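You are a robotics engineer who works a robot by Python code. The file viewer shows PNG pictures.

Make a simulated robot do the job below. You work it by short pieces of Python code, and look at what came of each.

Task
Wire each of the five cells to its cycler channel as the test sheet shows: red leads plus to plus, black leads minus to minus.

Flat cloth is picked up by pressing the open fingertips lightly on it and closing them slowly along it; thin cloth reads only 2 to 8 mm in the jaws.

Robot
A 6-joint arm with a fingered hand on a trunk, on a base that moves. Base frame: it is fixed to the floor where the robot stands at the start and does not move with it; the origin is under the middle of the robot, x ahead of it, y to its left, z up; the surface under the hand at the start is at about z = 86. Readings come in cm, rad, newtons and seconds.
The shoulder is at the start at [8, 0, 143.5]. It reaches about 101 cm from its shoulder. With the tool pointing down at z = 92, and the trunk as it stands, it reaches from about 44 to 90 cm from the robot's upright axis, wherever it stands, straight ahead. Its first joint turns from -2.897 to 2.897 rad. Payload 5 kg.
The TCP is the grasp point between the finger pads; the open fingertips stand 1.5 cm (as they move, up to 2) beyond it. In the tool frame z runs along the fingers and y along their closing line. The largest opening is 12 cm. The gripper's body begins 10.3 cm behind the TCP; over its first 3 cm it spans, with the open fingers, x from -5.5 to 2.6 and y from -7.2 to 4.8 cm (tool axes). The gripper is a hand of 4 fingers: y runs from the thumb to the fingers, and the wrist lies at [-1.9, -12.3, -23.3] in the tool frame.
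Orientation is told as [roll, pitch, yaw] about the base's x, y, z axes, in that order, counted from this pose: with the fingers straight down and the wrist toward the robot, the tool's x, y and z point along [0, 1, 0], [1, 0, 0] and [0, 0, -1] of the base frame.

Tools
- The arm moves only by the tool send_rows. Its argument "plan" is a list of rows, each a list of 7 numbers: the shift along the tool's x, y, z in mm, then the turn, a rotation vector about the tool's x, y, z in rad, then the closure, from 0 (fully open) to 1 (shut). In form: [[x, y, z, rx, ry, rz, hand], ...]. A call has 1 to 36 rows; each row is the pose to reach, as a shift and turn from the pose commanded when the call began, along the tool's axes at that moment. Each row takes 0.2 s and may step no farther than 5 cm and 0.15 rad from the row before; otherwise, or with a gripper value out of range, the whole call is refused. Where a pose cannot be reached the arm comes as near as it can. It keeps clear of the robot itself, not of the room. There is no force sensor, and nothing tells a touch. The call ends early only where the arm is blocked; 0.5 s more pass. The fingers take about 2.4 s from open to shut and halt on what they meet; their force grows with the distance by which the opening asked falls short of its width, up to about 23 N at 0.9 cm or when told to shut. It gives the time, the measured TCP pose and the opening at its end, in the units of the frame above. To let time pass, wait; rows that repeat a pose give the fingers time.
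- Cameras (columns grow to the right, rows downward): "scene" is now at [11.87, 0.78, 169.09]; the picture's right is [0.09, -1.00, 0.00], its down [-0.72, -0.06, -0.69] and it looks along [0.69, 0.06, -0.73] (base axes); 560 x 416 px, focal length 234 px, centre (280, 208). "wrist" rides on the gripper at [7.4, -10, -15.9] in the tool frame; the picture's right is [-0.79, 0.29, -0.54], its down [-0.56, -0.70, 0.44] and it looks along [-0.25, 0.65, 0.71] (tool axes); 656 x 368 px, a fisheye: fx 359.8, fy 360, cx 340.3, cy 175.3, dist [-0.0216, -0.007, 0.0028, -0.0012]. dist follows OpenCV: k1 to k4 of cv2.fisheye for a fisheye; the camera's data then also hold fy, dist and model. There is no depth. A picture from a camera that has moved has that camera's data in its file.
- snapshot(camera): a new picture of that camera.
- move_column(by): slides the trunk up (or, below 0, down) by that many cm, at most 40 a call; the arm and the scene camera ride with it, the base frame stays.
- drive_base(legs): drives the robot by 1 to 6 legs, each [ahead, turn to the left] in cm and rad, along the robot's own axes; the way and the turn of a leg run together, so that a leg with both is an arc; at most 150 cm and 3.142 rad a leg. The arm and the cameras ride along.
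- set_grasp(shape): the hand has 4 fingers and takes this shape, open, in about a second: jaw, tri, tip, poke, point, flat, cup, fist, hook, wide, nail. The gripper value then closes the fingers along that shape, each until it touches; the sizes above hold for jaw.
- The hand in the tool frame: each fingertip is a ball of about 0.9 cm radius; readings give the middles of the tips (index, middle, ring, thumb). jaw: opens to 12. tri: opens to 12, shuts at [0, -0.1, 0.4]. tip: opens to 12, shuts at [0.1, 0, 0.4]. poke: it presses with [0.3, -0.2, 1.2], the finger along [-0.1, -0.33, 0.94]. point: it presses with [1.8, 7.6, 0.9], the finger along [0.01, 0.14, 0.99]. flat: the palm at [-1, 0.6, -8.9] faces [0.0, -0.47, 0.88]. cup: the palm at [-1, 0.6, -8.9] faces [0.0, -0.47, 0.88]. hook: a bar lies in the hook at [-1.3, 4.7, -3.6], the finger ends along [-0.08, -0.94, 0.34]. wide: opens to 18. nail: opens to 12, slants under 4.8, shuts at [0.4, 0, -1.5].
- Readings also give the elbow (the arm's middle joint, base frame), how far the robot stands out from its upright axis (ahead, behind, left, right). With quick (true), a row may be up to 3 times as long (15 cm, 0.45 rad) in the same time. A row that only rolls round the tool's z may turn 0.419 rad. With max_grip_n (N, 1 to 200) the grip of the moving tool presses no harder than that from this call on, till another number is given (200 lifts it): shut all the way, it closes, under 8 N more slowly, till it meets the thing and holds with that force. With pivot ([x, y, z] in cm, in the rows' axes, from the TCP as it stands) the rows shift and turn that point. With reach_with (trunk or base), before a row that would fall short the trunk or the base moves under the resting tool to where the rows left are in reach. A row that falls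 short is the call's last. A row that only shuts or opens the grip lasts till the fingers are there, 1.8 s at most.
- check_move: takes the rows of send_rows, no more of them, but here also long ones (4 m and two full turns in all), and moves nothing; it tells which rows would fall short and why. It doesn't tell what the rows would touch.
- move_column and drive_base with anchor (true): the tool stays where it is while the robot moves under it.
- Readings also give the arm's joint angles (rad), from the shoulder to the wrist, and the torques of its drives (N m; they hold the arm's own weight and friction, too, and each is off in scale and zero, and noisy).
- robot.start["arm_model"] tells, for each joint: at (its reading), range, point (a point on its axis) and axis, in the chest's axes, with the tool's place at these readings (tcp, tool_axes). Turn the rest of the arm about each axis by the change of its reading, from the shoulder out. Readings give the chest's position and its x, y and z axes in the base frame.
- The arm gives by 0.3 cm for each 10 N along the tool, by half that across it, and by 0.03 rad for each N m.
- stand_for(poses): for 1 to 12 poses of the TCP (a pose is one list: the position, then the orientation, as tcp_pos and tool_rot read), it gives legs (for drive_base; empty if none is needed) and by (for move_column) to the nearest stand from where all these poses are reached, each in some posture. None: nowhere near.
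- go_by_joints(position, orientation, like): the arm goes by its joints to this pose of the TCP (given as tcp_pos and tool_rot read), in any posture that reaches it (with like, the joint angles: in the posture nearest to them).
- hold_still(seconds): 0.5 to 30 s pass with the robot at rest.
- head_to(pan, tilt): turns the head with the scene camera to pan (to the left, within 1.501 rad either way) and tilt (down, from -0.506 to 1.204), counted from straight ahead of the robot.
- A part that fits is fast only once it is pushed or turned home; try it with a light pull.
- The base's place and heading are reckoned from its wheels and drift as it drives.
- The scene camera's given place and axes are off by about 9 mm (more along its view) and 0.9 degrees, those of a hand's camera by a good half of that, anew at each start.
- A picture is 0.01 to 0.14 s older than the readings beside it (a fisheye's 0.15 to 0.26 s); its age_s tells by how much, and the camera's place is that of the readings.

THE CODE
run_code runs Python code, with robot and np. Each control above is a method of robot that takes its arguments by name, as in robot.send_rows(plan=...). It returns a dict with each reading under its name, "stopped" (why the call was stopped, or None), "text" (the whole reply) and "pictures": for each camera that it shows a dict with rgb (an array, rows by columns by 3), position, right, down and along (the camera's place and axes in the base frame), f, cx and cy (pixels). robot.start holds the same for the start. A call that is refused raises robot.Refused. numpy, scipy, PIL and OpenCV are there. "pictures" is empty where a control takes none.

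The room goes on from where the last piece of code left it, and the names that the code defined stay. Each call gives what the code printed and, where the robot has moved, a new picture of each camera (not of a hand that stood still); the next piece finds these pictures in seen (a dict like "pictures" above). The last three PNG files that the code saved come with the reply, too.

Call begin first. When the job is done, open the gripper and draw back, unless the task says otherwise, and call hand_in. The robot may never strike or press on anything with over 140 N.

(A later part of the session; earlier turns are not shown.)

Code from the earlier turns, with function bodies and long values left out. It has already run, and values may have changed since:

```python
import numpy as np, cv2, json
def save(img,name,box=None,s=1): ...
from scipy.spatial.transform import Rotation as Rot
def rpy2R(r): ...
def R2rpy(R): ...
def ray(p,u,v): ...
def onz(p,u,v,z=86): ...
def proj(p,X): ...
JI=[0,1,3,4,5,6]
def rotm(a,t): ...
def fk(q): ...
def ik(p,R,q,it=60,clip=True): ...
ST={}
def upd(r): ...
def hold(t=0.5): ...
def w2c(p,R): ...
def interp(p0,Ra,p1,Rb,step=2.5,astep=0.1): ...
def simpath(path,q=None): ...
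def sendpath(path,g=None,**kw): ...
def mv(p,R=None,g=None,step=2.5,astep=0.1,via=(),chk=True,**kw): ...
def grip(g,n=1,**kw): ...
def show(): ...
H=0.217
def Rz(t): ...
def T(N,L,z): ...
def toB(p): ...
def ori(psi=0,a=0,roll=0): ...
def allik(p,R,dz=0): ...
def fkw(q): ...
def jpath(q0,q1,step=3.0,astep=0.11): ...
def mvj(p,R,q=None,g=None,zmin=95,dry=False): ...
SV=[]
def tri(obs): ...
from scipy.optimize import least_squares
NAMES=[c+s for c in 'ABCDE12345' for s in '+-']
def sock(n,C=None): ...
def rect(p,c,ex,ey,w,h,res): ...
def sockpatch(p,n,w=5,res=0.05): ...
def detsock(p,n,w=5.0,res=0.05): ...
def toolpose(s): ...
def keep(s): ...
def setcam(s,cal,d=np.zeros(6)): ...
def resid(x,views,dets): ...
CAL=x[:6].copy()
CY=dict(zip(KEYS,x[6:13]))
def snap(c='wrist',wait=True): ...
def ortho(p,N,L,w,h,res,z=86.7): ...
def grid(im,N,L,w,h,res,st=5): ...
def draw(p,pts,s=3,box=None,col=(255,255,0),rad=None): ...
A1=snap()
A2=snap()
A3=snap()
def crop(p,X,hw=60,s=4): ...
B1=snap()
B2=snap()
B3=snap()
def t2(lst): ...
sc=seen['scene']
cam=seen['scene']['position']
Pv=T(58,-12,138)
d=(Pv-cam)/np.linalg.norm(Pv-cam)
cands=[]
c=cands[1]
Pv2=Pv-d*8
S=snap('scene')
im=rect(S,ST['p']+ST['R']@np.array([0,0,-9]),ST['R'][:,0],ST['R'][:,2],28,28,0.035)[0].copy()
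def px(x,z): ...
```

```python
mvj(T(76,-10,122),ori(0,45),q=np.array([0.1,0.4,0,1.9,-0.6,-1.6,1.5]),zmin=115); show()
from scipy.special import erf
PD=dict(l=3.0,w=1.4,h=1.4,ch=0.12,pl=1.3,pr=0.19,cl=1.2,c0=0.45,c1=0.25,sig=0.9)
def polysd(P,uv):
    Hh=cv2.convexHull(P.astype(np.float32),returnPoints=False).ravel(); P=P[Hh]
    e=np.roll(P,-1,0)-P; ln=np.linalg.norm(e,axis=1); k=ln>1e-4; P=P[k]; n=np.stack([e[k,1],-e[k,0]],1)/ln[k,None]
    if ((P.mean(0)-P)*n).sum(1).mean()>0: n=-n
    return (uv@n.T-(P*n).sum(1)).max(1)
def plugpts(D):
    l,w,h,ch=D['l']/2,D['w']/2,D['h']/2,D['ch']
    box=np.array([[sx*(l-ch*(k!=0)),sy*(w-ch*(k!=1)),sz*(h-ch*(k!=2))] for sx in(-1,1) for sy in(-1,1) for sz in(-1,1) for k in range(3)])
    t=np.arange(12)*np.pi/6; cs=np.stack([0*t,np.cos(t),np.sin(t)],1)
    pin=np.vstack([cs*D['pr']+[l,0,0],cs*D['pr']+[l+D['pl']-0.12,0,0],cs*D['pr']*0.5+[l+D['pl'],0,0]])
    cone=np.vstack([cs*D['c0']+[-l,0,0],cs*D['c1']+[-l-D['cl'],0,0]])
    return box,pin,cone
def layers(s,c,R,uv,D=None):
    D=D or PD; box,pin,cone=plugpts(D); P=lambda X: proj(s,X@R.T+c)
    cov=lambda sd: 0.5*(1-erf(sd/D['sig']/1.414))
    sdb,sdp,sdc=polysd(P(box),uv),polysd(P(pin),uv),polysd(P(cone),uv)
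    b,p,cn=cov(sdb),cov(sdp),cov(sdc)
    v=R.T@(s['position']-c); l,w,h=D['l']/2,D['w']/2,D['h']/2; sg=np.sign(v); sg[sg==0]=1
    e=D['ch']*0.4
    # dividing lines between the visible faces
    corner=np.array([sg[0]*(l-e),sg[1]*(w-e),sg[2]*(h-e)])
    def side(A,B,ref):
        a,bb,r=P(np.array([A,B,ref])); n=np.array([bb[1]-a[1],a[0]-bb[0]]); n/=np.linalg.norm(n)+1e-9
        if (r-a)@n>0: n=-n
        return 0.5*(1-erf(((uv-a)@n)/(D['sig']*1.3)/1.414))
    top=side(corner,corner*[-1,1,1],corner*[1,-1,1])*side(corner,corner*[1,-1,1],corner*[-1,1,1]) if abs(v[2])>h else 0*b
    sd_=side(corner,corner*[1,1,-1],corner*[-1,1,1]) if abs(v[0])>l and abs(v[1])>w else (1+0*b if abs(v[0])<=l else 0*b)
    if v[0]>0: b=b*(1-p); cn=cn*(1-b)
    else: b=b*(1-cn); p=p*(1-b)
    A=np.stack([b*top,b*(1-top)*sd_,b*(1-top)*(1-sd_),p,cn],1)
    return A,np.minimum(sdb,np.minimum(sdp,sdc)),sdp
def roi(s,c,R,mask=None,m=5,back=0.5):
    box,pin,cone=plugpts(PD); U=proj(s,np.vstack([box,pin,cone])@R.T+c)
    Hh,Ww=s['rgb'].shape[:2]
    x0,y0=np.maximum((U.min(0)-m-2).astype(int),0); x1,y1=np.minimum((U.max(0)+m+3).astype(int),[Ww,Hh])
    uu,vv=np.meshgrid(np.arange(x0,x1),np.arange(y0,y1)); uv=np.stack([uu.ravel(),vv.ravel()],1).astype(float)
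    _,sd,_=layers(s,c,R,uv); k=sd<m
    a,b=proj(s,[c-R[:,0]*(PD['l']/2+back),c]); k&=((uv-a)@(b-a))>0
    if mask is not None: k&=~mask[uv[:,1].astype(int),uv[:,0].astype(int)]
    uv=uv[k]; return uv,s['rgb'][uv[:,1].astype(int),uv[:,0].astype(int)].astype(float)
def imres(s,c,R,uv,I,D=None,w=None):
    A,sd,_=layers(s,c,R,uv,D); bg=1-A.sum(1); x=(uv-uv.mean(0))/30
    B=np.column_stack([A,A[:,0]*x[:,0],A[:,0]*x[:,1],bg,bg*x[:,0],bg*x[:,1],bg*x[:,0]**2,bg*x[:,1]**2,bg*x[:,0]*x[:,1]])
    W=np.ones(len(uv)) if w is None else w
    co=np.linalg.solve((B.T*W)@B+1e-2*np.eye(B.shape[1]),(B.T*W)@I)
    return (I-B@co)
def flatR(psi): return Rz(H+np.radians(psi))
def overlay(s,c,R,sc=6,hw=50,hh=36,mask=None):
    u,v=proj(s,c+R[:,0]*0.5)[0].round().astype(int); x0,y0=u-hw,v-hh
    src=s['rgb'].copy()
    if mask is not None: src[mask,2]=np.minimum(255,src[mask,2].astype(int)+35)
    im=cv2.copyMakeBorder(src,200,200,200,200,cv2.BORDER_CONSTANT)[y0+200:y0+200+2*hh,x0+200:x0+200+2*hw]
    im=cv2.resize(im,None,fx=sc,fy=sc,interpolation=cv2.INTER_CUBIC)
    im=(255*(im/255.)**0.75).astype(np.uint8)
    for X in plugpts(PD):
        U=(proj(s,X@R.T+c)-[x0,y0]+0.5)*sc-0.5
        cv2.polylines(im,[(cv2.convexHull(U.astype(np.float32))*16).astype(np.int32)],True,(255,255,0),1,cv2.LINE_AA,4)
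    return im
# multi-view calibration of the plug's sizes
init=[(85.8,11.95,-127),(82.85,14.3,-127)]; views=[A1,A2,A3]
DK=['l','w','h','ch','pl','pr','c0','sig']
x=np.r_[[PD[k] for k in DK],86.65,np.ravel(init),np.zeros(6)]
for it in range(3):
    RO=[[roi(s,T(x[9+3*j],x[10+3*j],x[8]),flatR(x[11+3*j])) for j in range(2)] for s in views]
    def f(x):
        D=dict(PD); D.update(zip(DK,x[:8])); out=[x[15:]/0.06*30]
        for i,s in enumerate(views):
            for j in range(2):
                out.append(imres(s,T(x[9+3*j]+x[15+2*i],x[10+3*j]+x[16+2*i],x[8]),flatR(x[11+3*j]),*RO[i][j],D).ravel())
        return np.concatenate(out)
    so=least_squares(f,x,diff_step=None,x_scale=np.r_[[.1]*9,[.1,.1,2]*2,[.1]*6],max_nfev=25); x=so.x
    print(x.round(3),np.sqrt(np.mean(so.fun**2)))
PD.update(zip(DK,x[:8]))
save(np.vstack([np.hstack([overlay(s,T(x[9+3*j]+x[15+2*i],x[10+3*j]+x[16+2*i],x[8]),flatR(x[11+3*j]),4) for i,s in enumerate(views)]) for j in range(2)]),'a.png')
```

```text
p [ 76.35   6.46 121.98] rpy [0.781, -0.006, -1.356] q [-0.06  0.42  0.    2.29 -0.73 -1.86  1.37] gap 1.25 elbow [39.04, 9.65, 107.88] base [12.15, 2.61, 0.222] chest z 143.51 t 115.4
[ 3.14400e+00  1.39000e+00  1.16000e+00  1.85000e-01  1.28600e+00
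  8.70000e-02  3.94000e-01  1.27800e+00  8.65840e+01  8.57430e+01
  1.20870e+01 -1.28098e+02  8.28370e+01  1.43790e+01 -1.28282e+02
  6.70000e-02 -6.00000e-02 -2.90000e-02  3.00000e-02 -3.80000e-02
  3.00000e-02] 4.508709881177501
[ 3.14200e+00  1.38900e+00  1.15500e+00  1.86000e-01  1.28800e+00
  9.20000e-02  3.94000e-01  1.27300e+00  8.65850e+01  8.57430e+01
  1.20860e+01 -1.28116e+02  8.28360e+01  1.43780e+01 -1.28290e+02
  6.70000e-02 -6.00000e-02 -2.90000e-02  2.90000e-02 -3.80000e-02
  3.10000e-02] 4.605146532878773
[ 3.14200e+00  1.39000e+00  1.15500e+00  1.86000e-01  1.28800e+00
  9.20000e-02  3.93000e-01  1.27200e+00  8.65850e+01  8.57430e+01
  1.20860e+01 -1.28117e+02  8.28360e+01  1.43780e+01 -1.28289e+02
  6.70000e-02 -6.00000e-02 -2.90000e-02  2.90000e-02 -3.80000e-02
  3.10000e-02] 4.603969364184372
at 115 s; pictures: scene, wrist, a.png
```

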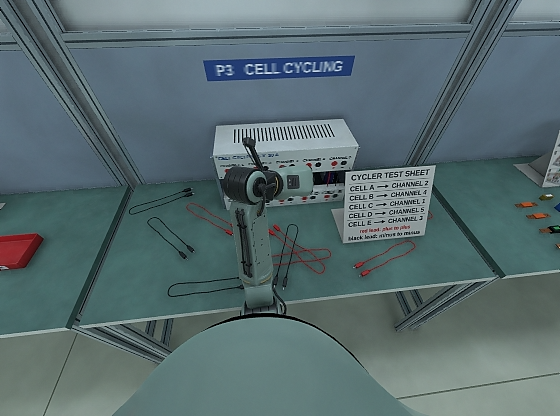

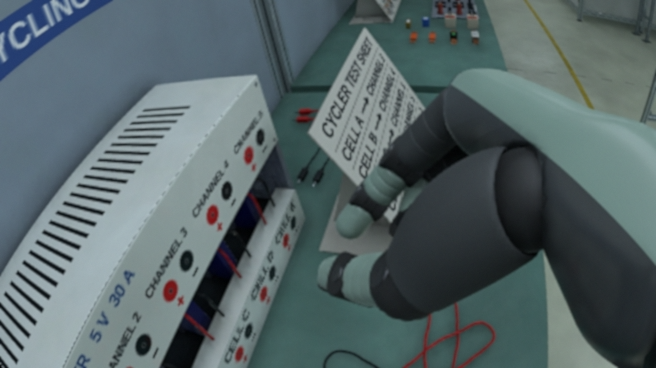

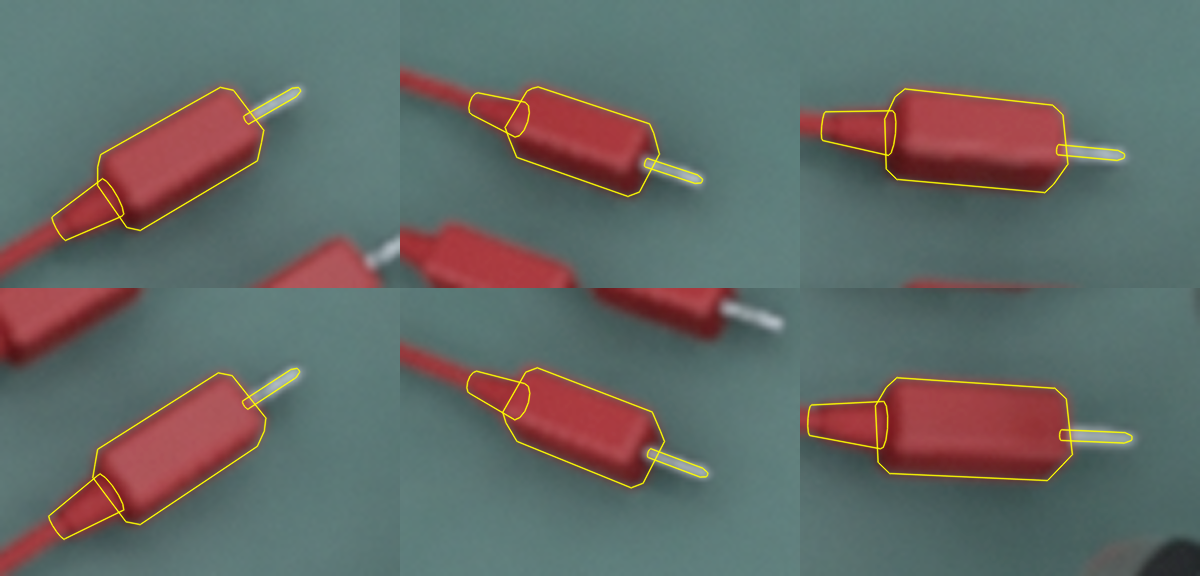

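```python
PD['pr']=0.14
mv(T(62,-14,101),ori(0,35)); C1=snap(); show()
save(grid(ortho(C1,73,-11,36,34,0.035,86.3),73,-11,36,34,0.035,5),'a.png')
```

```text
p [ 63.37  -0.43 101.04] rpy [0.617, 0.005, -1.357] q [ 0.07 -0.18  0.    2.36 -0.6  -1.53  1.53] gap 1.25 elbow [16.12, 3.78, 102.99] base [12.14, 2.61, 0.222] chest z 143.51 t 118.6
at 119 s; pictures: scene, wrist, a.png
```

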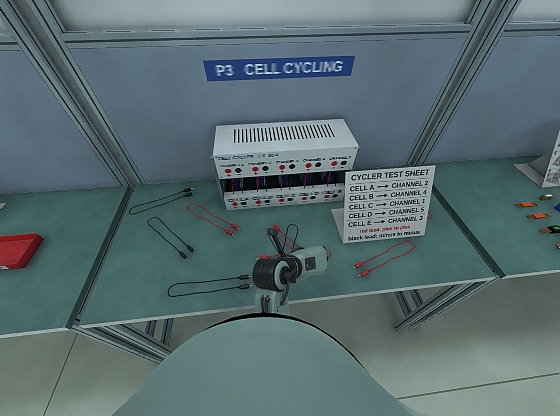

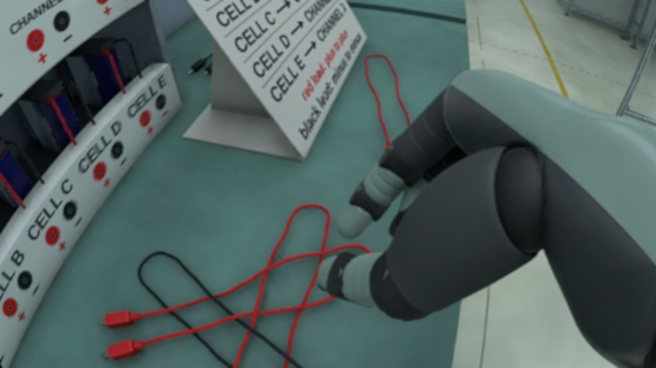

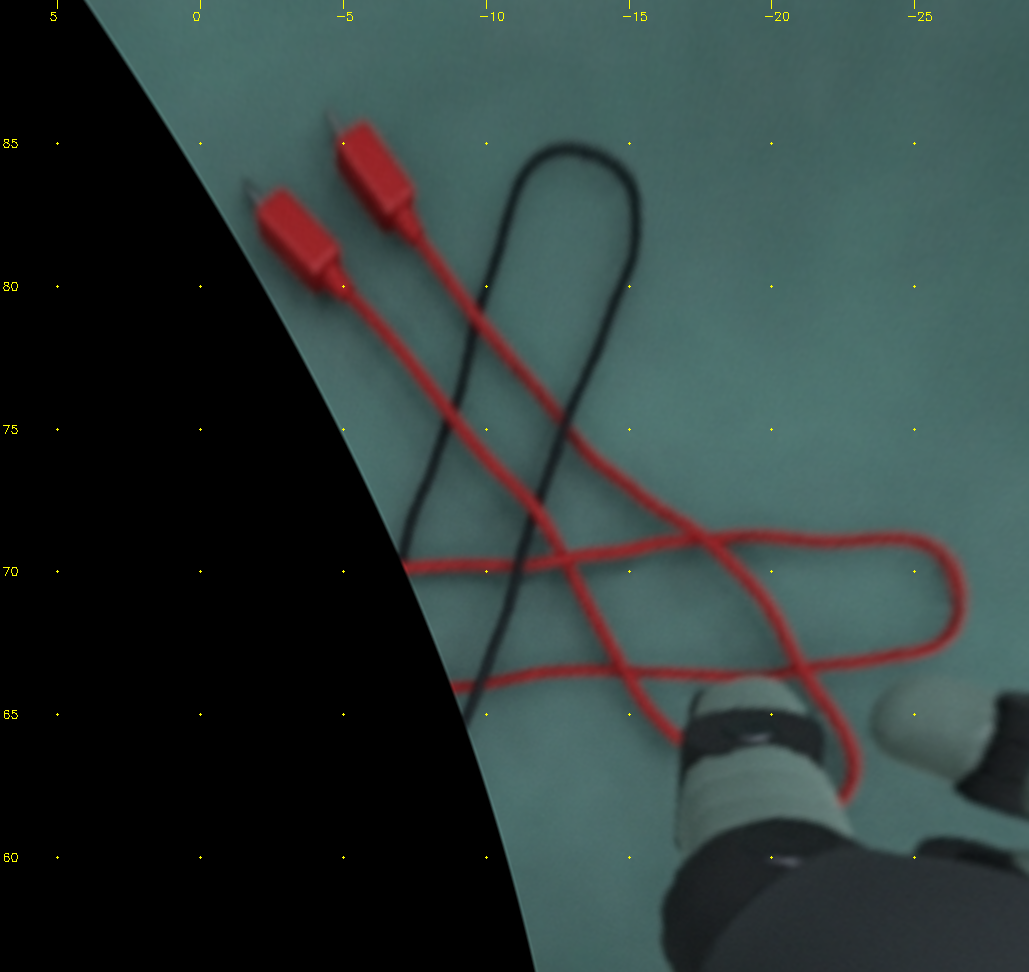

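```python
ZP=86.59; FT=np.array([0.08,0,0.45])
def handmask(s,extra=0):
    m=np.zeros(s['rgb'].shape[:2],np.uint8)
    ti,tt=proj(s,[s['p']+s['R']@s['tips'][0],s['p']+s['R']@s['tips'][3]]).round().astype(int)
    cv2.line(m,tuple(ti),tuple(ti+[34,-42]),1,2*(18+extra)); cv2.line(m,tuple(tt+[0,2]),tuple(tt+[60,12]),1,2*(22+extra))
    cv2.line(m,tuple(tt+[25,8]),tuple(tt+[60,14]),1,2*(28+extra))
    cv2.fillPoly(m,[np.array([[382,368],[380,265],[388,225],[380,160],[445,80],[480,62],[656,110],[656,368]])],1)
    return m>0
def fitflat(s,N,L,psi,mask=None,search=True,z=None):
    z=ZP if z is None else z
    mask=handmask(s) if mask is None else mask
    x=np.array([N,L,psi],float); sig0=PD['sig']
    for sg,m in ([(4,14),(2.5,9),(sig0,5),(sig0,5)] if search else [(2,7),(sig0,5)]):
        D=dict(PD,sig=sg); uv,I=roi(s,T(x[0],x[1],z),flatR(x[2]),mask,m=m)
        so=least_squares(lambda x:imres(s,T(x[0],x[1],z),flatR(x[2]),uv,I,D).ravel(),x,x_scale=[.1,.1,2],loss='soft_l1',f_scale=8,max_nfev=20); x=so.x
    return x,np.sqrt(np.mean(so.fun**2))
def grasp_pose(N,L,psi,a=45,back=0.25,h=0.9,up=0,behind=0,roll=0):
    R=ori(psi,a,roll); f=T(N,L,86.0+h+up)-flatR(psi)[:,0]*(back+behind)
    return f-R@FT,R
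def sv(*ims,name='a.png'):
    h=max(i.shape[0] for i in ims)
    save(np.hstack([np.pad(i,((0,h-i.shape[0]),(0,0),(0,0))) for i in ims]),name)
PL=np.array([81.9,-3.3,42])
mv(*grasp_pose(*PL,up=2.5,behind=4),g=0.825,via=[(T(72,-8,97),ori(20,45))]); s=snap(); show()
PL,e=fitflat(s,*PL); print(PL,e,s['tips'][[0,3]])
sv(overlay(s,T(PL[0],PL[1],ZP),flatR(PL[2]),4,90,60,handmask(s)))
```

```text
p [77.88 10.81 89.3 ] rpy [0.779, -0.002, -0.619] q [ 0.24 -0.01  0.    1.74  0.18 -0.78  0.8 ] gap 1.85 elbow [23.18, 4.21, 102.84] base [12.15, 2.61, 0.222] chest z 143.51 t 121.5
[81.3801056  -3.44133236 43.62356079] 4.190314639534459 [[ 0.17  1.89  0.58]
 [ 0.04 -2.09  0.41]]
at 121 s; pictures: scene, wrist, a.png
```

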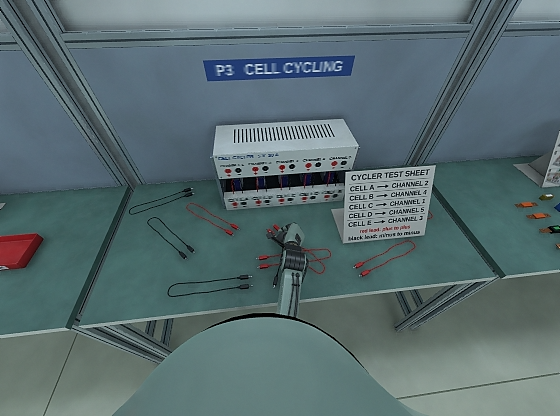

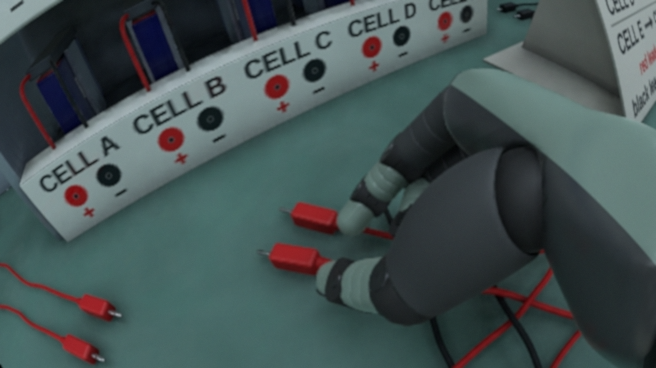

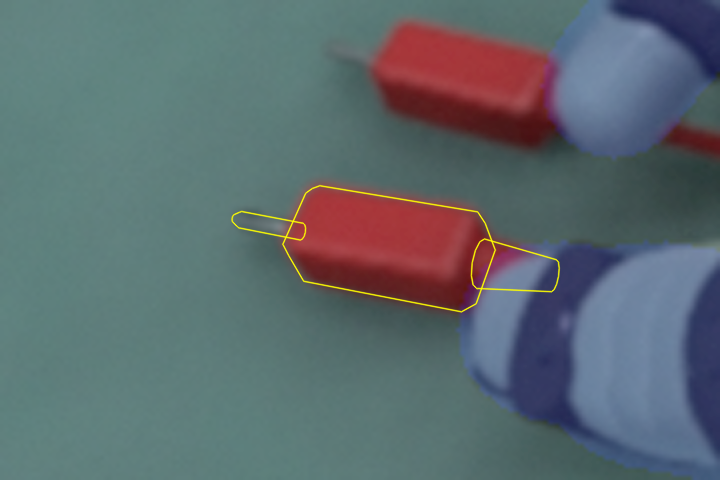

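```python
def tipsw(): return np.array([toB(ST['p']+ST['R']@np.array(t)) for t in ST['r']['fingertips']])
def rel(d,g=None,n=1,**kw):
    # shift the commanded pose by d (base axes)
    if g is not None: ST['g']=g
    v=ST['R'].T@np.array(d,float)*10
    return upd(robot.send_rows(plan=[[*map(float,v*k/n),0,0,0,float(ST['g'])] for k in range(1,n+1)],**kw))
def info(): 
    r=ST['r']; t=tipsw(); print('tcp',toB(ST['p']).round(2),'tipz',t[[0,3],2].round(2),'tips',r['fingertips'][0],r['fingertips'][3],'gap',r['finger_gap'],'tq',r['joint torques'],r['stopped'])
grip(0.80)
mv(*grasp_pose(*PL,up=1.5),step=1.5); info()
mv(*grasp_pose(*PL,up=0.6),step=0.5); info()
for i in range(4):
    rel([0,0,-0.15]); info()
s=snap(); sv(overlay(s,T(PL[0],PL[1],ZP),flatR(PL[2]),5,70,50))
```

```text
tcp [80.97 -3.89 88.63] tipz [88.31 88.37] tips [0.06, 1.98, 0.5] [0.01, -2.16, 0.38] gap 2.15 tq [-0.79, 11.43, -0.23, 16.34, 0.45, 1.49, -0.05] None
tcp [80.96 -3.8  87.97] tipz [87.67 87.7 ] tips [0.06, 1.98, 0.5] [0.01, -2.16, 0.38] gap 2.22 tq [-1.41, 10.99, -0.11, 15.59, 0.19, 1.38, 0.02] None
tcp [81.01 -3.79 87.88] tipz [87.58 87.61] tips [0.06, 1.98, 0.5] [0.01, -2.16, 0.38] gap 2.32 tq [0.21, 10.89, 0.01, 15.82, 0.26, 1.52, -0.13] None
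tcp [81.01 -3.78 87.65] tipz [87.35 87.38] tips [0.06, 1.98, 0.5] [0.01, -2.16, 0.38] gap 2.32 tq [-1.05, 11.09, -0.17, 15.53, 0.19, 1.47, -0.03] None
tcp [80.93 -3.73 87.59] tipz [87.29 87.32] tips [0.06, 1.98, 0.5] [0.01, -2.16, 0.38] gap 2.3 tq [-0.95, 10.86, -0.04, 13.69, 0.25, 1.08, -0.23] None
tcp [81.11 -3.88 87.54] tipz [87.24 87.45] tips [0.06, 1.98, 0.5] [0.2, -2.2, 0.31] gap 2.59 tq [-1.04, 9.63, -0.23, 12.25, -0.04, 0.84, -0.25] None
at 126 s; pictures: scene, wrist, a.png
```

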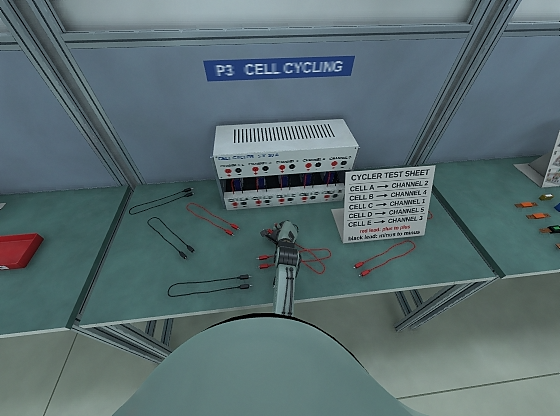

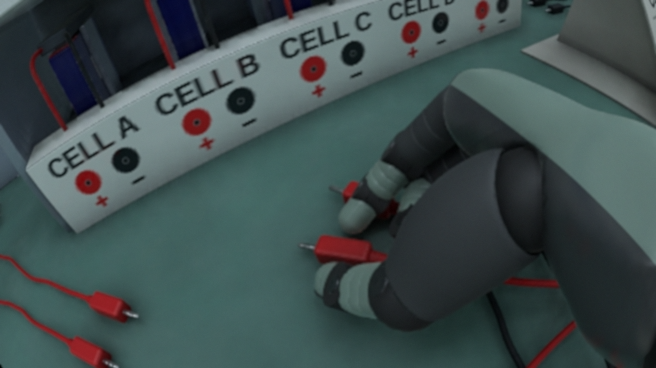

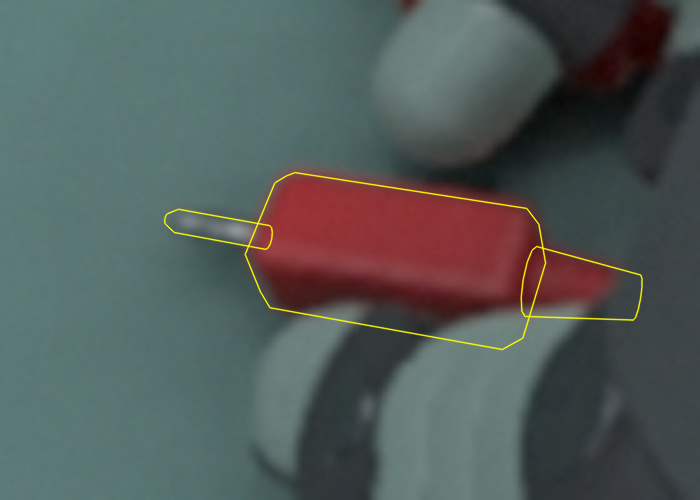

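```python
rel([0,0,0.15]); info()
grip(1.0,3,max_grip_n=10); info()
s1=snap(); x1,e=fitflat(s1,*PL,search=False); print(x1,e)
rel([0,0,2.0],n=3); info()
s2=snap()
c1=s1['R'].T@(T(x1[0],x1[1],ZP)-s1['p']); Rr1=s1['R'].T@flatR(x1[2]); print(c1,Rr1.round(3))
sv(overlay(s1,T(x1[0],x1[1],ZP),flatR(x1[2]),5,60,50),overlay(s2,s2['p']+s2['R']@c1,s2['R']@Rr1,5,60,50))
```

```text
tcp [80.98 -3.9  87.54] tipz [87.27 87.28] tips [0.12, 2.11, 0.52] [0.02, -2.21, 0.37] gap 2.19 tq [0.21, 10.18, 0.1, 14.28, 0.14, 1.17, -0.22] None
tcp [81.09 -3.79 87.49] tipz [87.28 87.29] tips [0.16, 1.5, 0.47] [0.0, -1.49, 0.27] gap 1.03 tq [-0.79, 10.1, -0.85, 14.74, 0.27, 1.01, -0.13] None
[81.4677804  -3.58523844 46.44134974] 7.562444665430655
tcp [80.98 -3.96 89.63] tipz [89.42 89.44] tips [0.16, 1.5, 0.47] [0.0, -1.49, 0.27] gap 1.04 tq [-0.67, 10.77, 0.03, 15.42, 0.49, 1.45, -0.14] None
[-0.28898793  0.07256853  0.97959012] [[ 0.704 -0.029  0.709]
 [-0.046 -0.999  0.005]
 [ 0.708 -0.036 -0.705]]
at 131 s; pictures: scene, wrist, a.png
```

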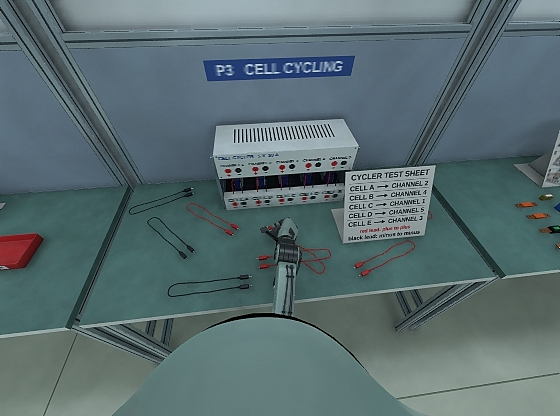

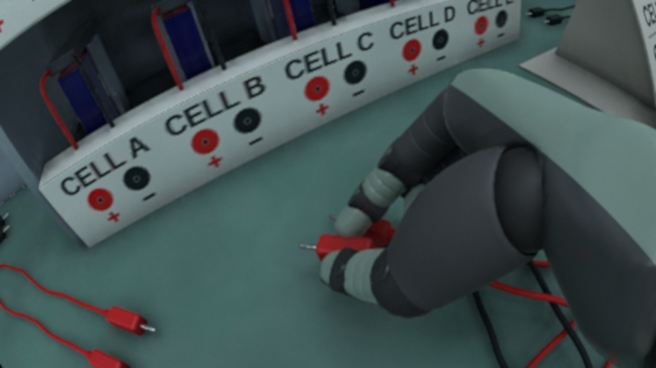

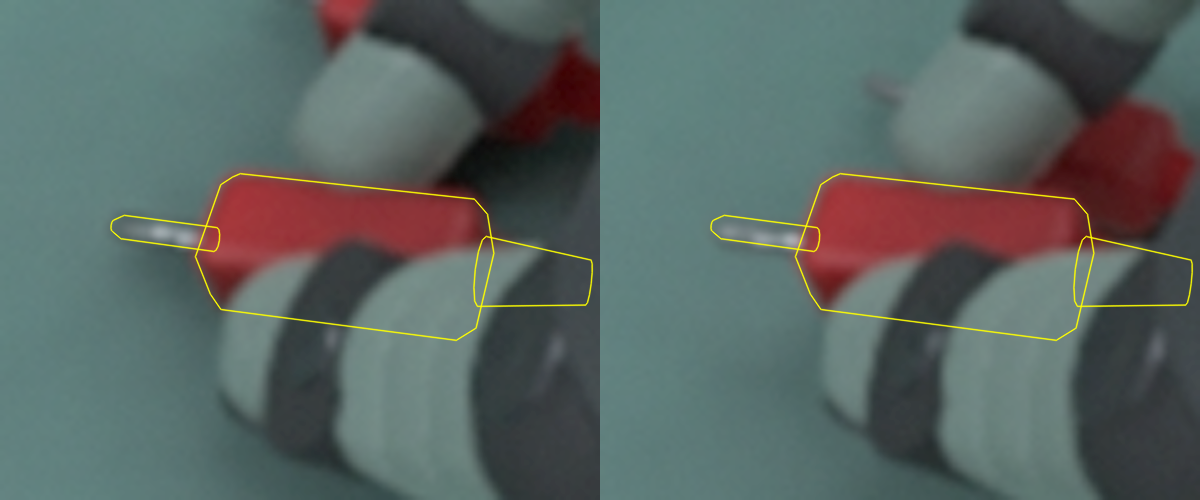

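```python
def tightmask(s,ex=0):
    m=np.zeros(s['rgb'].shape[:2],np.uint8)
    P=np.array([[317,290],[317,268],[320,258],[326,252],[336,248],[346,245],[354,247],[366,246],[381,245],[384,225],[380,160],[445,80],[480,62],[656,110],[656,368],[330,368]])
    cv2.fillPoly(m,[P],1)
    if ex: m=cv2.dilate(m,np.ones((2*ex+1,2*ex+1),np.uint8))
    m[:, 372:]=1
    return m>0
def imres2(s,c,R,uv,I,wt):
    A,sd,sdp=layers(s,c,R,uv); bg=1-A.sum(1); x=(uv-uv.mean(0))/30
    ix=np.clip((uv[:,0]-333+ (uv[:,1]-232)*-0.35)/5,0,1)*(uv[:,1]<246)   # index pad behind the plug
    b0=bg*(1-ix); b1=bg*ix; pa=A[:,3]
    t=proj(s,[c+R[:,0]*PD['l']/2,c+R[:,0]*(PD['l']/2+PD['pl'])]); tt=(uv-t[0])@(t[1]-t[0])/np.sum((t[1]-t[0])**2)
    B=np.column_stack([A,A[:,0]*x[:,0],A[:,0]*x[:,1],pa*tt,pa*tt**2,b0,b0*x[:,0],b0*x[:,1],b0*x[:,0]**2,b0*x[:,1]**2,b0*x[:,0]*x[:,1],b1,b1*x[:,0],b1*x[:,0]**2,b1*x[:,1]])
    co=np.linalg.solve((B.T*wt)@B+1e-2*np.eye(B.shape[1]),(B.T*wt)@I)
    return (I-B@co)
def fithand(s,c0,Rr0,sig=(0.15,0.03,0.15,4,4,0.8),table=False,scale=15,bgfree=True):
    # pose in the tool frame; deltas in the plug's axes: along, left, up, roll, pitch, yaw (deg)
    sig=np.array(sig,float); d=np.zeros(6); mask=tightmask(s)
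    def pose(d): return c0+Rr0@d[:3],Rr0@Rot.from_rotvec(np.radians(d[3:])).as_matrix()
    for m in (7,4.5):
        c,Rr=pose(d); uv,I=roi(s,s['p']+s['R']@c,s['R']@Rr,mask,m=m); wt=np.ones(len(uv))
        for k in range(2):
            def f(d):
                c,Rr=pose(d); return np.r_[(imres2(s,s['p']+s['R']@c,s['R']@Rr,uv,I,wt)*np.sqrt(wt)[:,None]).ravel()/scale,d/sig]
            so=least_squares(f,d,x_scale=[.1,.1,.1,3,3,3],max_nfev=15); d=so.x
            c,Rr=pose(d); r=imres2(s,s['p']+s['R']@c,s['R']@Rr,uv,I,wt); wt=1/(1+(np.linalg.norm(r,axis=1)/14)**2)
    return c,Rr,d,np.sqrt(np.mean(r**2))
def pintip(c,Rr): return c+Rr[:,0]*(PD['l']/2+PD['pl'])
# on the bench: up, roll, pitch tight, the rest free
c1b,Rr1b,d,e=fithand(s1,c1,Rr1,sig=(0.3,0.3,0.04,2,0.5,5)); print(d.round(2),e,c1b.round(2),pintip(c1b,Rr1b).round(2))
c2,Rr2,d,e=fithand(s2,c1b,Rr1b); print(d.round(2),e,c2.round(2),pintip(c2,Rr2).round(2))
HC,HR=c2,Rr2
def ovh(s,c,Rr,sc=6,**k): return overlay(s,s['p']+s['R']@c,s['R']@Rr,sc,**k)
def CR(): return Rz(H+CY['yaw'])
def inspose(n,gap,roll=0,dl=0,dz=0):
    Rp=CR()@Rot.from_euler('x',np.radians(roll)).as_matrix(); R=Rp@HR.T
    return sock(n)+CR()@np.array([-gap,dl,dz])-R@pintip(HC,HR),R
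rel([0,0,4],n=3)
mv(*inspose('D+',4,dz=1)); mv(*inspose('D+',1.0),step=1); s3=snap(); info()
c3,Rr3,d,e=fithand(s3,c2,Rr2); print(d.round(2),e,c3.round(2),pintip(c3,Rr3).round(2))
sv(ovh(s1,c1b,Rr1b,4,mask=tightmask(s1)),ovh(s2,c2,Rr2,4),ovh(s3,c3,Rr3,4))
```

```text
[ 0.   -0.02 -0.01 -2.19  0.44  0.22] 5.9514794071012025 [-0.29  0.1   0.99] [ 1.71 -0.05  3.03]
[-0.   -0.01 -0.03 -1.73  1.88  0.08] 5.656350763810898 [-0.31  0.1   1.01] [ 1.62 -0.04  3.11]
tcp [ 92.65 -20.35  90.69] tipz [90.39 90.6 ] tips [0.17, 1.51, 0.48] [0.0, -1.48, 0.28] gap 0.95 tq [-1.02, 18.92, 0.04, 16.54, -1.52, 0.9, -0.12] None
[ 0.04 -0.    0.01  4.98 -0.91  0.39] 6.001007044604844 [-0.28  0.1   1.03] [ 1.68 -0.06  3.1 ]
at 136 s; pictures: scene, wrist, a.png
```

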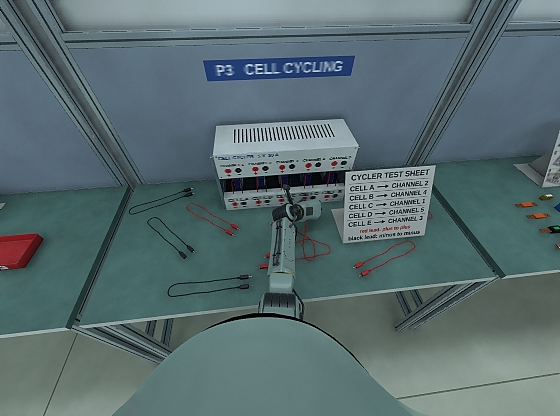

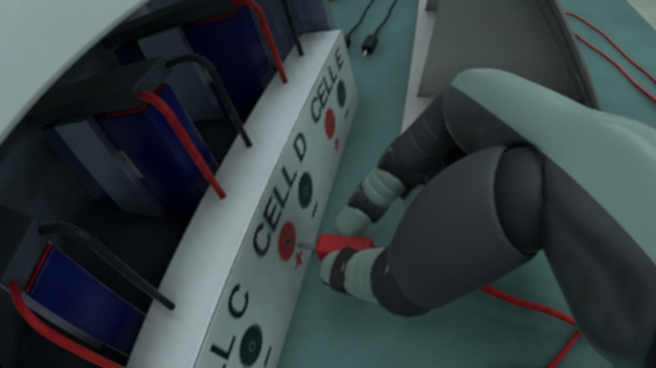

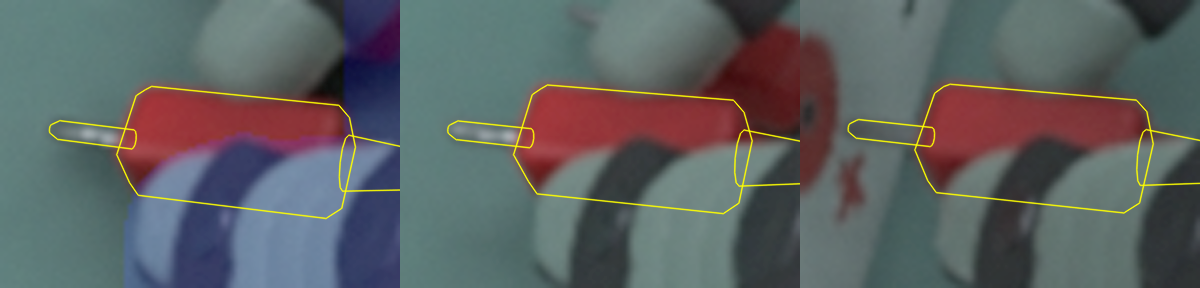

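```python
def locate(s,sp=0.07,sr=0.002,quiet=False):
    setcam(s,CAL); det={n:d for n in NAMES if (d:=detsock(s,n)) is not None}
    if not det: return det
    def f(d):
        setcam(s,CAL,d); return np.r_[d[:3]/sp,d[3:]/sr,((proj(s,[sock(n) for n in det])-np.array(list(det.values())))/0.2).ravel()]
    so=least_squares(f,np.zeros(6),loss='soft_l1',x_scale=[.1]*3+[.003]*3); f(so.x)
    if not quiet: print('loc',list(det),so.x[:3].round(2),(so.x[3:]*1000).round(1),'res',np.abs(so.fun[6:]).max().round(1)*0.2)
    return det
def pinerr(s,n,c=None,Rr=None):
    c=HC if c is None else c; Rr=HR if Rr is None else Rr
    e=CR().T@(s['p']+s['R']@pintip(c,Rr)-sock(n)); ax=CR().T@s['R']@Rr[:,0]
    return e,np.degrees([np.arctan2(ax[1],ax[0]),np.arcsin(ax[2])])
def ovs(s,n,c=None,Rr=None,sc=7):
    c=HC if c is None else c; Rr=HR if Rr is None else Rr
    x0,y0,x1,y1=270,212,385,282
    im=cv2.resize(s['rgb'][y0:y1,x0:x1],None,fx=sc,fy=sc,interpolation=cv2.INTER_CUBIC); im=(255*np.clip(im/200.,0,1)**0.8).astype(np.uint8)
    P=lambda X:((proj(s,X)-[x0,y0]+0.5)*sc-0.5)
    for X in plugpts(PD)[:2]:
        for u in cv2.convexHull(P((X@Rr.T+c)@s['R'].T+s['p']).astype(np.float32))[:,0]: cv2.circle(im,tuple(u.round().astype(int)),1,(255,255,0),-1)
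    for u in P([sock(n)+CR()@np.array([0,0.2*np.cos(t),0.2*np.sin(t)]) for t in np.arange(8)*np.pi/4]): cv2.circle(im,tuple(u.round().astype(int)),1,(0,255,255),-1)
    return im
HC=(c1b+c2+c3)/3; HR=Rot.from_matrix([Rr1b,Rr2,Rr3]).mean().as_matrix()
locate(s3); e,ang=pinerr(s3,'D+'); print(e.round(2),ang.round(1))
def force(tq0):
    p,R,pts,axs=fk(ST['q']); J=np.cross(axs,p-pts)/100; dt=(np.array(ST['r']['joint torques'])-tq0)[JI]
    w=np.array([1,1,1,3,3,3.]); F=np.linalg.lstsq(J*w[:,None],dt*w,rcond=None)[0]
    return CR().T@ST['cR']@F
rel(CR()@(np.array([-0.35,0,0])-e),n=2); s4=snap(); locate(s4); e,ang=pinerr(s4,'D+'); print(e.round(2),ang.round(1)); info()
sv(ovs(s4,'D+'))
```

```text
loc ['D+', 'D-', 'E+', 'E-'] [0.   0.08 0.07] [-0.5 -0.3 -0.5] res 0.2
[-0.87  0.19  0.09] [-0.3  0.8]
loc ['D-', 'E+', 'E-'] [-0.01 -0.03 -0.  ] [-0.  0. -0.] res 0.1
[-0.44 -0.15 -0.12] [-0.3  0.8]
tcp [ 93.1  -20.6   90.62] tipz [90.32 90.53] tips [0.17, 1.51, 0.48] [0.0, -1.48, 0.28] gap 0.95 tq [-0.79, 18.3, -0.65, 15.5, -1.62, 0.78, -0.03] None
at 137 s; pictures: scene, wrist, a.png
```

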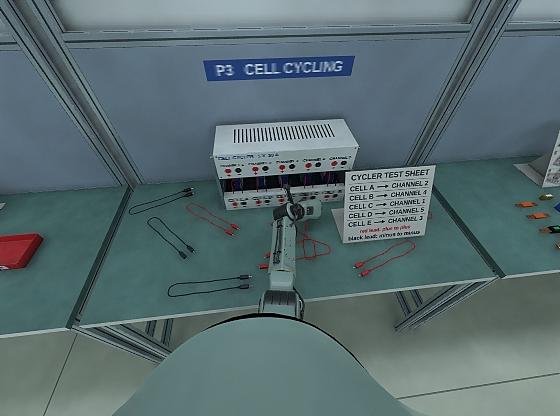

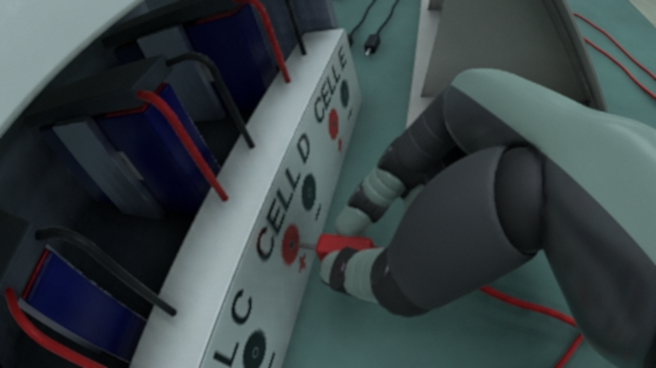

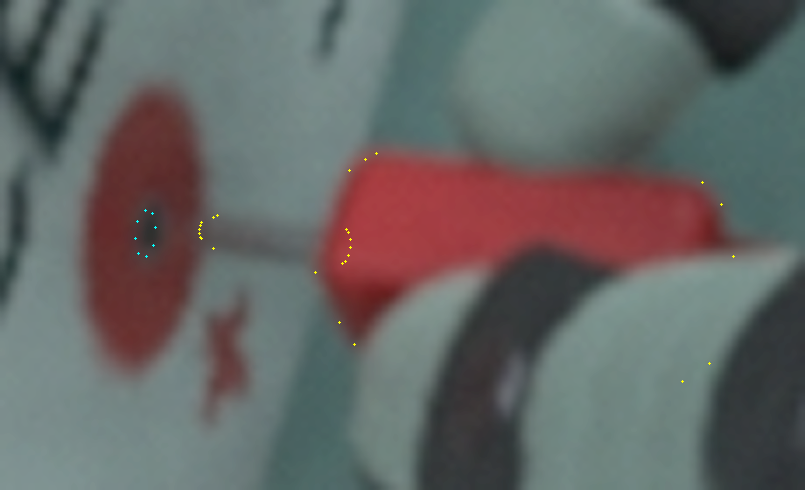

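```python
rel(CR()@np.array([0.15,0.09,0.05])); s=snap(); locate(s); e,ang=pinerr(s,'D+'); print(e.round(2)); tq0=np.array(ST['r']['joint torques'])
ims=[ovs(s,'D+',sc=5)]
for i in range(3):
    rel(CR()@np.array([0.3,0,0]),n=2); s=snap(); locate(s,quiet=True); e,ang=pinerr(s,'D+'); print(e.round(2),force(tq0).round(1),ST['r']['fingertips'][0],ST['r']['fingertips'][3])
    ims.append(ovs(s,'D+',sc=5))
    if abs(force(tq0)[0])>8: break
while len(ims)<4: ims.append(ims[0]*0)
save(np.vstack([np.hstack(ims[:2]),np.hstack(ims[2:])]),'a.png')
```

```text
loc ['D-', 'E+', 'E-'] [-0.06 -0.03 -0.05] [0.2 0.2 0.2] res 0.16000000000000003
[-0.33 -0.05 -0.11]
[ 0.07 -0.01 -0.07] [-0.7  0.1 -0.1] [0.17, 1.51, 0.48] [0.0, -1.48, 0.28]
[ 0.2  -0.06 -0.01] [1.3 0.  0.2] [0.17, 1.51, 0.48] [0.0, -1.48, 0.28]
[ 0.38 -0.02 -0.06] [ 3.9 -0.8 -0.7] [0.25, 1.39, 0.54] [0.02, -1.33, 0.33]
at 142 s; pictures: scene, wrist, a.png
```

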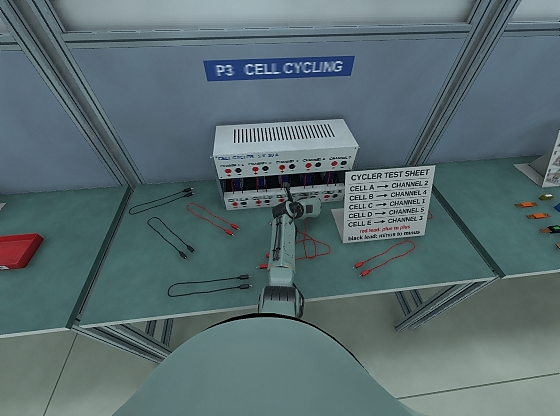

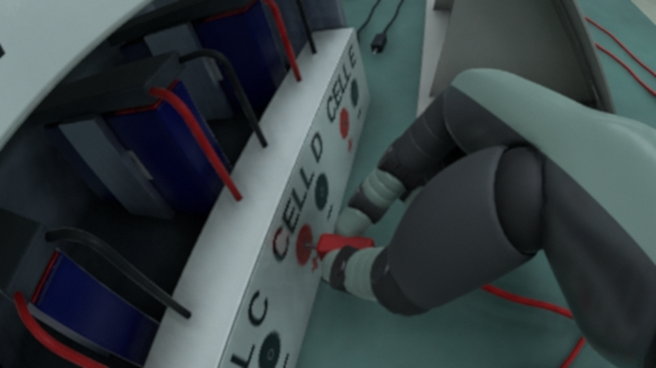

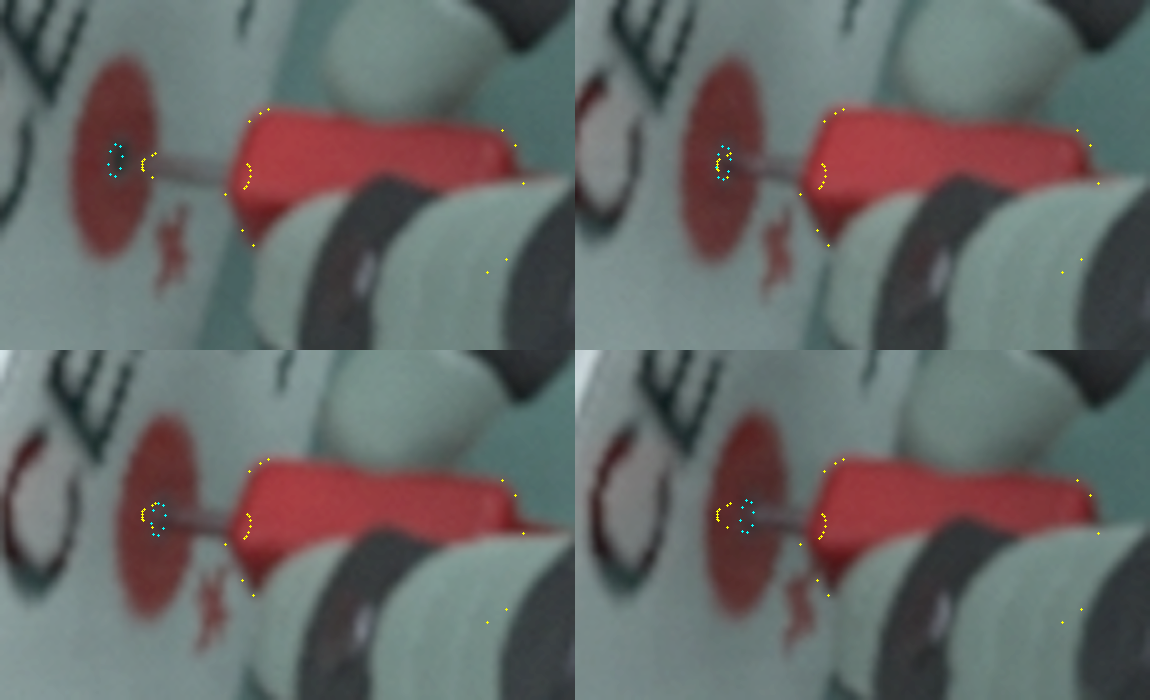

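```python
ims=[]
for i in range(2):
    rel(CR()@np.array([0.25,0,0]),n=2); s=snap(); locate(s,quiet=True); e,ang=pinerr(s,'D+'); print(e.round(2),force(tq0).round(1),ST['r']['fingertips'][0],ST['r']['fingertips'][3],ST['r']['finger_gap'])
    ims.append(ovs(s,'D+',sc=5))
    if abs(force(tq0)[0])>10 or ST['r']['finger_gap']<0.6: break
sv(*ims)
```

```text
[ 0.67 -0.02 -0.05] [ 4.2  0.1 -1.2] [0.25, 1.39, 0.54] [0.02, -1.33, 0.33] 0.88
[ 0.75 -0.08 -0.05] [ 7.9 -1.  -3. ] [0.25, 1.39, 0.54] [0.02, -1.33, 0.33] 0.88
at 144 s; pictures: scene, wrist, a.png
```

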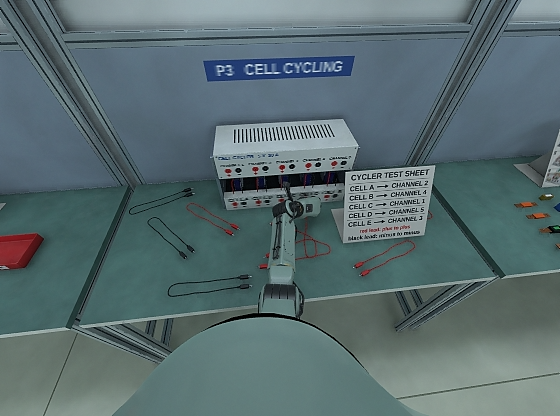

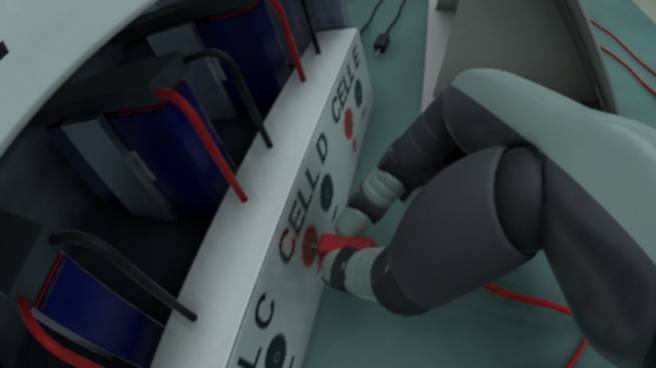

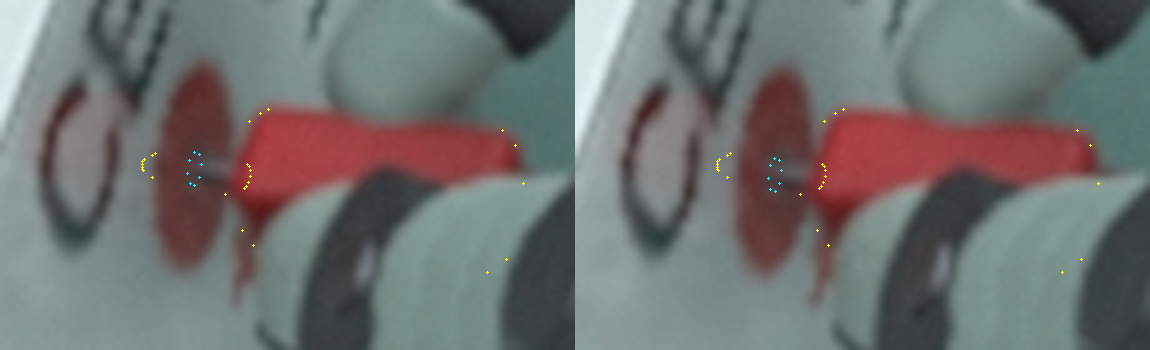

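```python
rel(CR()@np.array([-0.25,0,0])); grip(0.82,2); s=snap(); locate(s,quiet=True); ims=[ovs(s,'D+',sc=5)]; print(pinerr(s,'D+')[0].round(2),force(tq0).round(1))
rel(CR()@np.array([-0.2,0,-0.65]),n=2); grip(1.0,3,max_grip_n=20); s=snap(); locate(s,quiet=True); ims.append(ovs(s,'D+',sc=5)); print(pinerr(s,'D+')[0].round(2),force(tq0).round(1)); info()
sv(*ims)
```

```text
[ 0.81 -0.06 -0.04] [ 0.8 -1.  -0.6]
[ 0.64  0.03 -0.6 ] [-0.3  0.2 -0.3]
tcp [ 94.1  -20.32  90.13] tipz [90.02 89.88] tips [0.32, 1.12, 0.4] [-0.21, -1.25, 0.26] gap 0.9 tq [-1.24, 18.97, 0.02, 15.04, -1.44, 0.74, -0.12] None
at 150 s; pictures: scene, wrist, a.png
```

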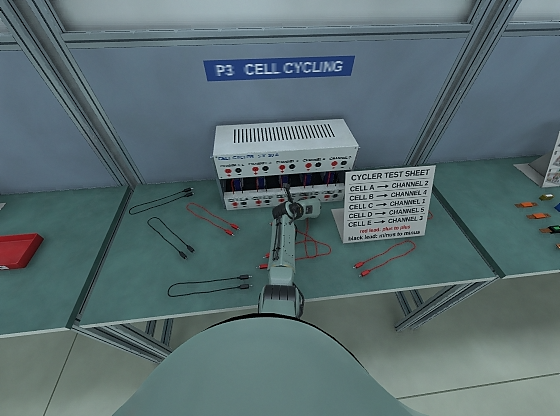

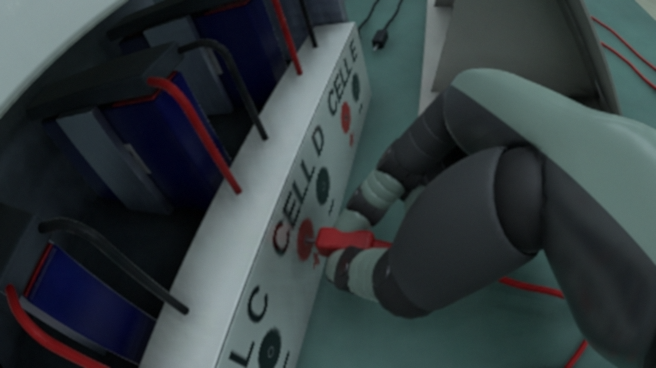

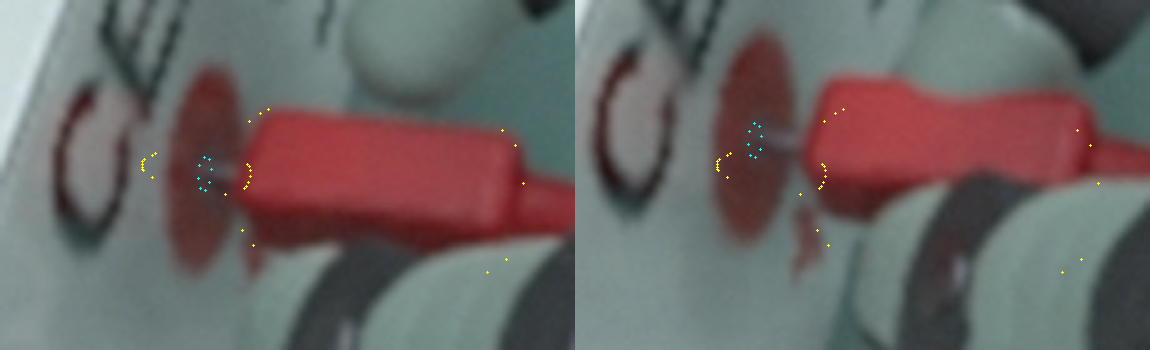

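```python
ims=[]
for i in range(6):
    rel(CR()@np.array([0.25,0,0]),n=2); s=snap(); locate(s,quiet=True); e,ang=pinerr(s,'D+'); F=force(tq0); print(e.round(2),F.round(1),ST['r']['fingertips'][0],ST['r']['fingertips'][3],ST['r']['finger_gap'])
    ims.append(ovs(s,'D+',sc=3))
    if F[0]>16: break
while len(ims)<6: ims.append(ims[0]*0)
save(np.vstack([np.hstack(ims[:3]),np.hstack(ims[3:])]),'a.png')
```

```text
[ 0.73 -0.09 -0.58] [ 1.5  2.4 -3. ] [0.32, 1.12, 0.4] [-0.71, -1.03, 0.26] 0.89
[ 0.78 -0.1  -0.58] [ 8.4  0.9 -4.2] [0.32, 1.12, 0.4] [-0.71, -1.03, 0.26] 0.87
[ 0.85 -0.16 -0.58] [11.8 -0.8 -4.8] [0.32, 1.12, 0.4] [-0.71, -1.13, 0.17] 0.86
[ 0.87 -0.1  -0.57] [14.9  1.4 -4.9] [0.32, 1.12, 0.4] [-0.74, -1.09, 0.12] 0.89
[ 0.89 -0.06 -0.7 ] [16.5 -0.2 -1.3] [0.79, 1.1, 0.47] [-0.72, -0.96, 0.1] 0.91
at 160 s; pictures: scene, wrist, a.png
```

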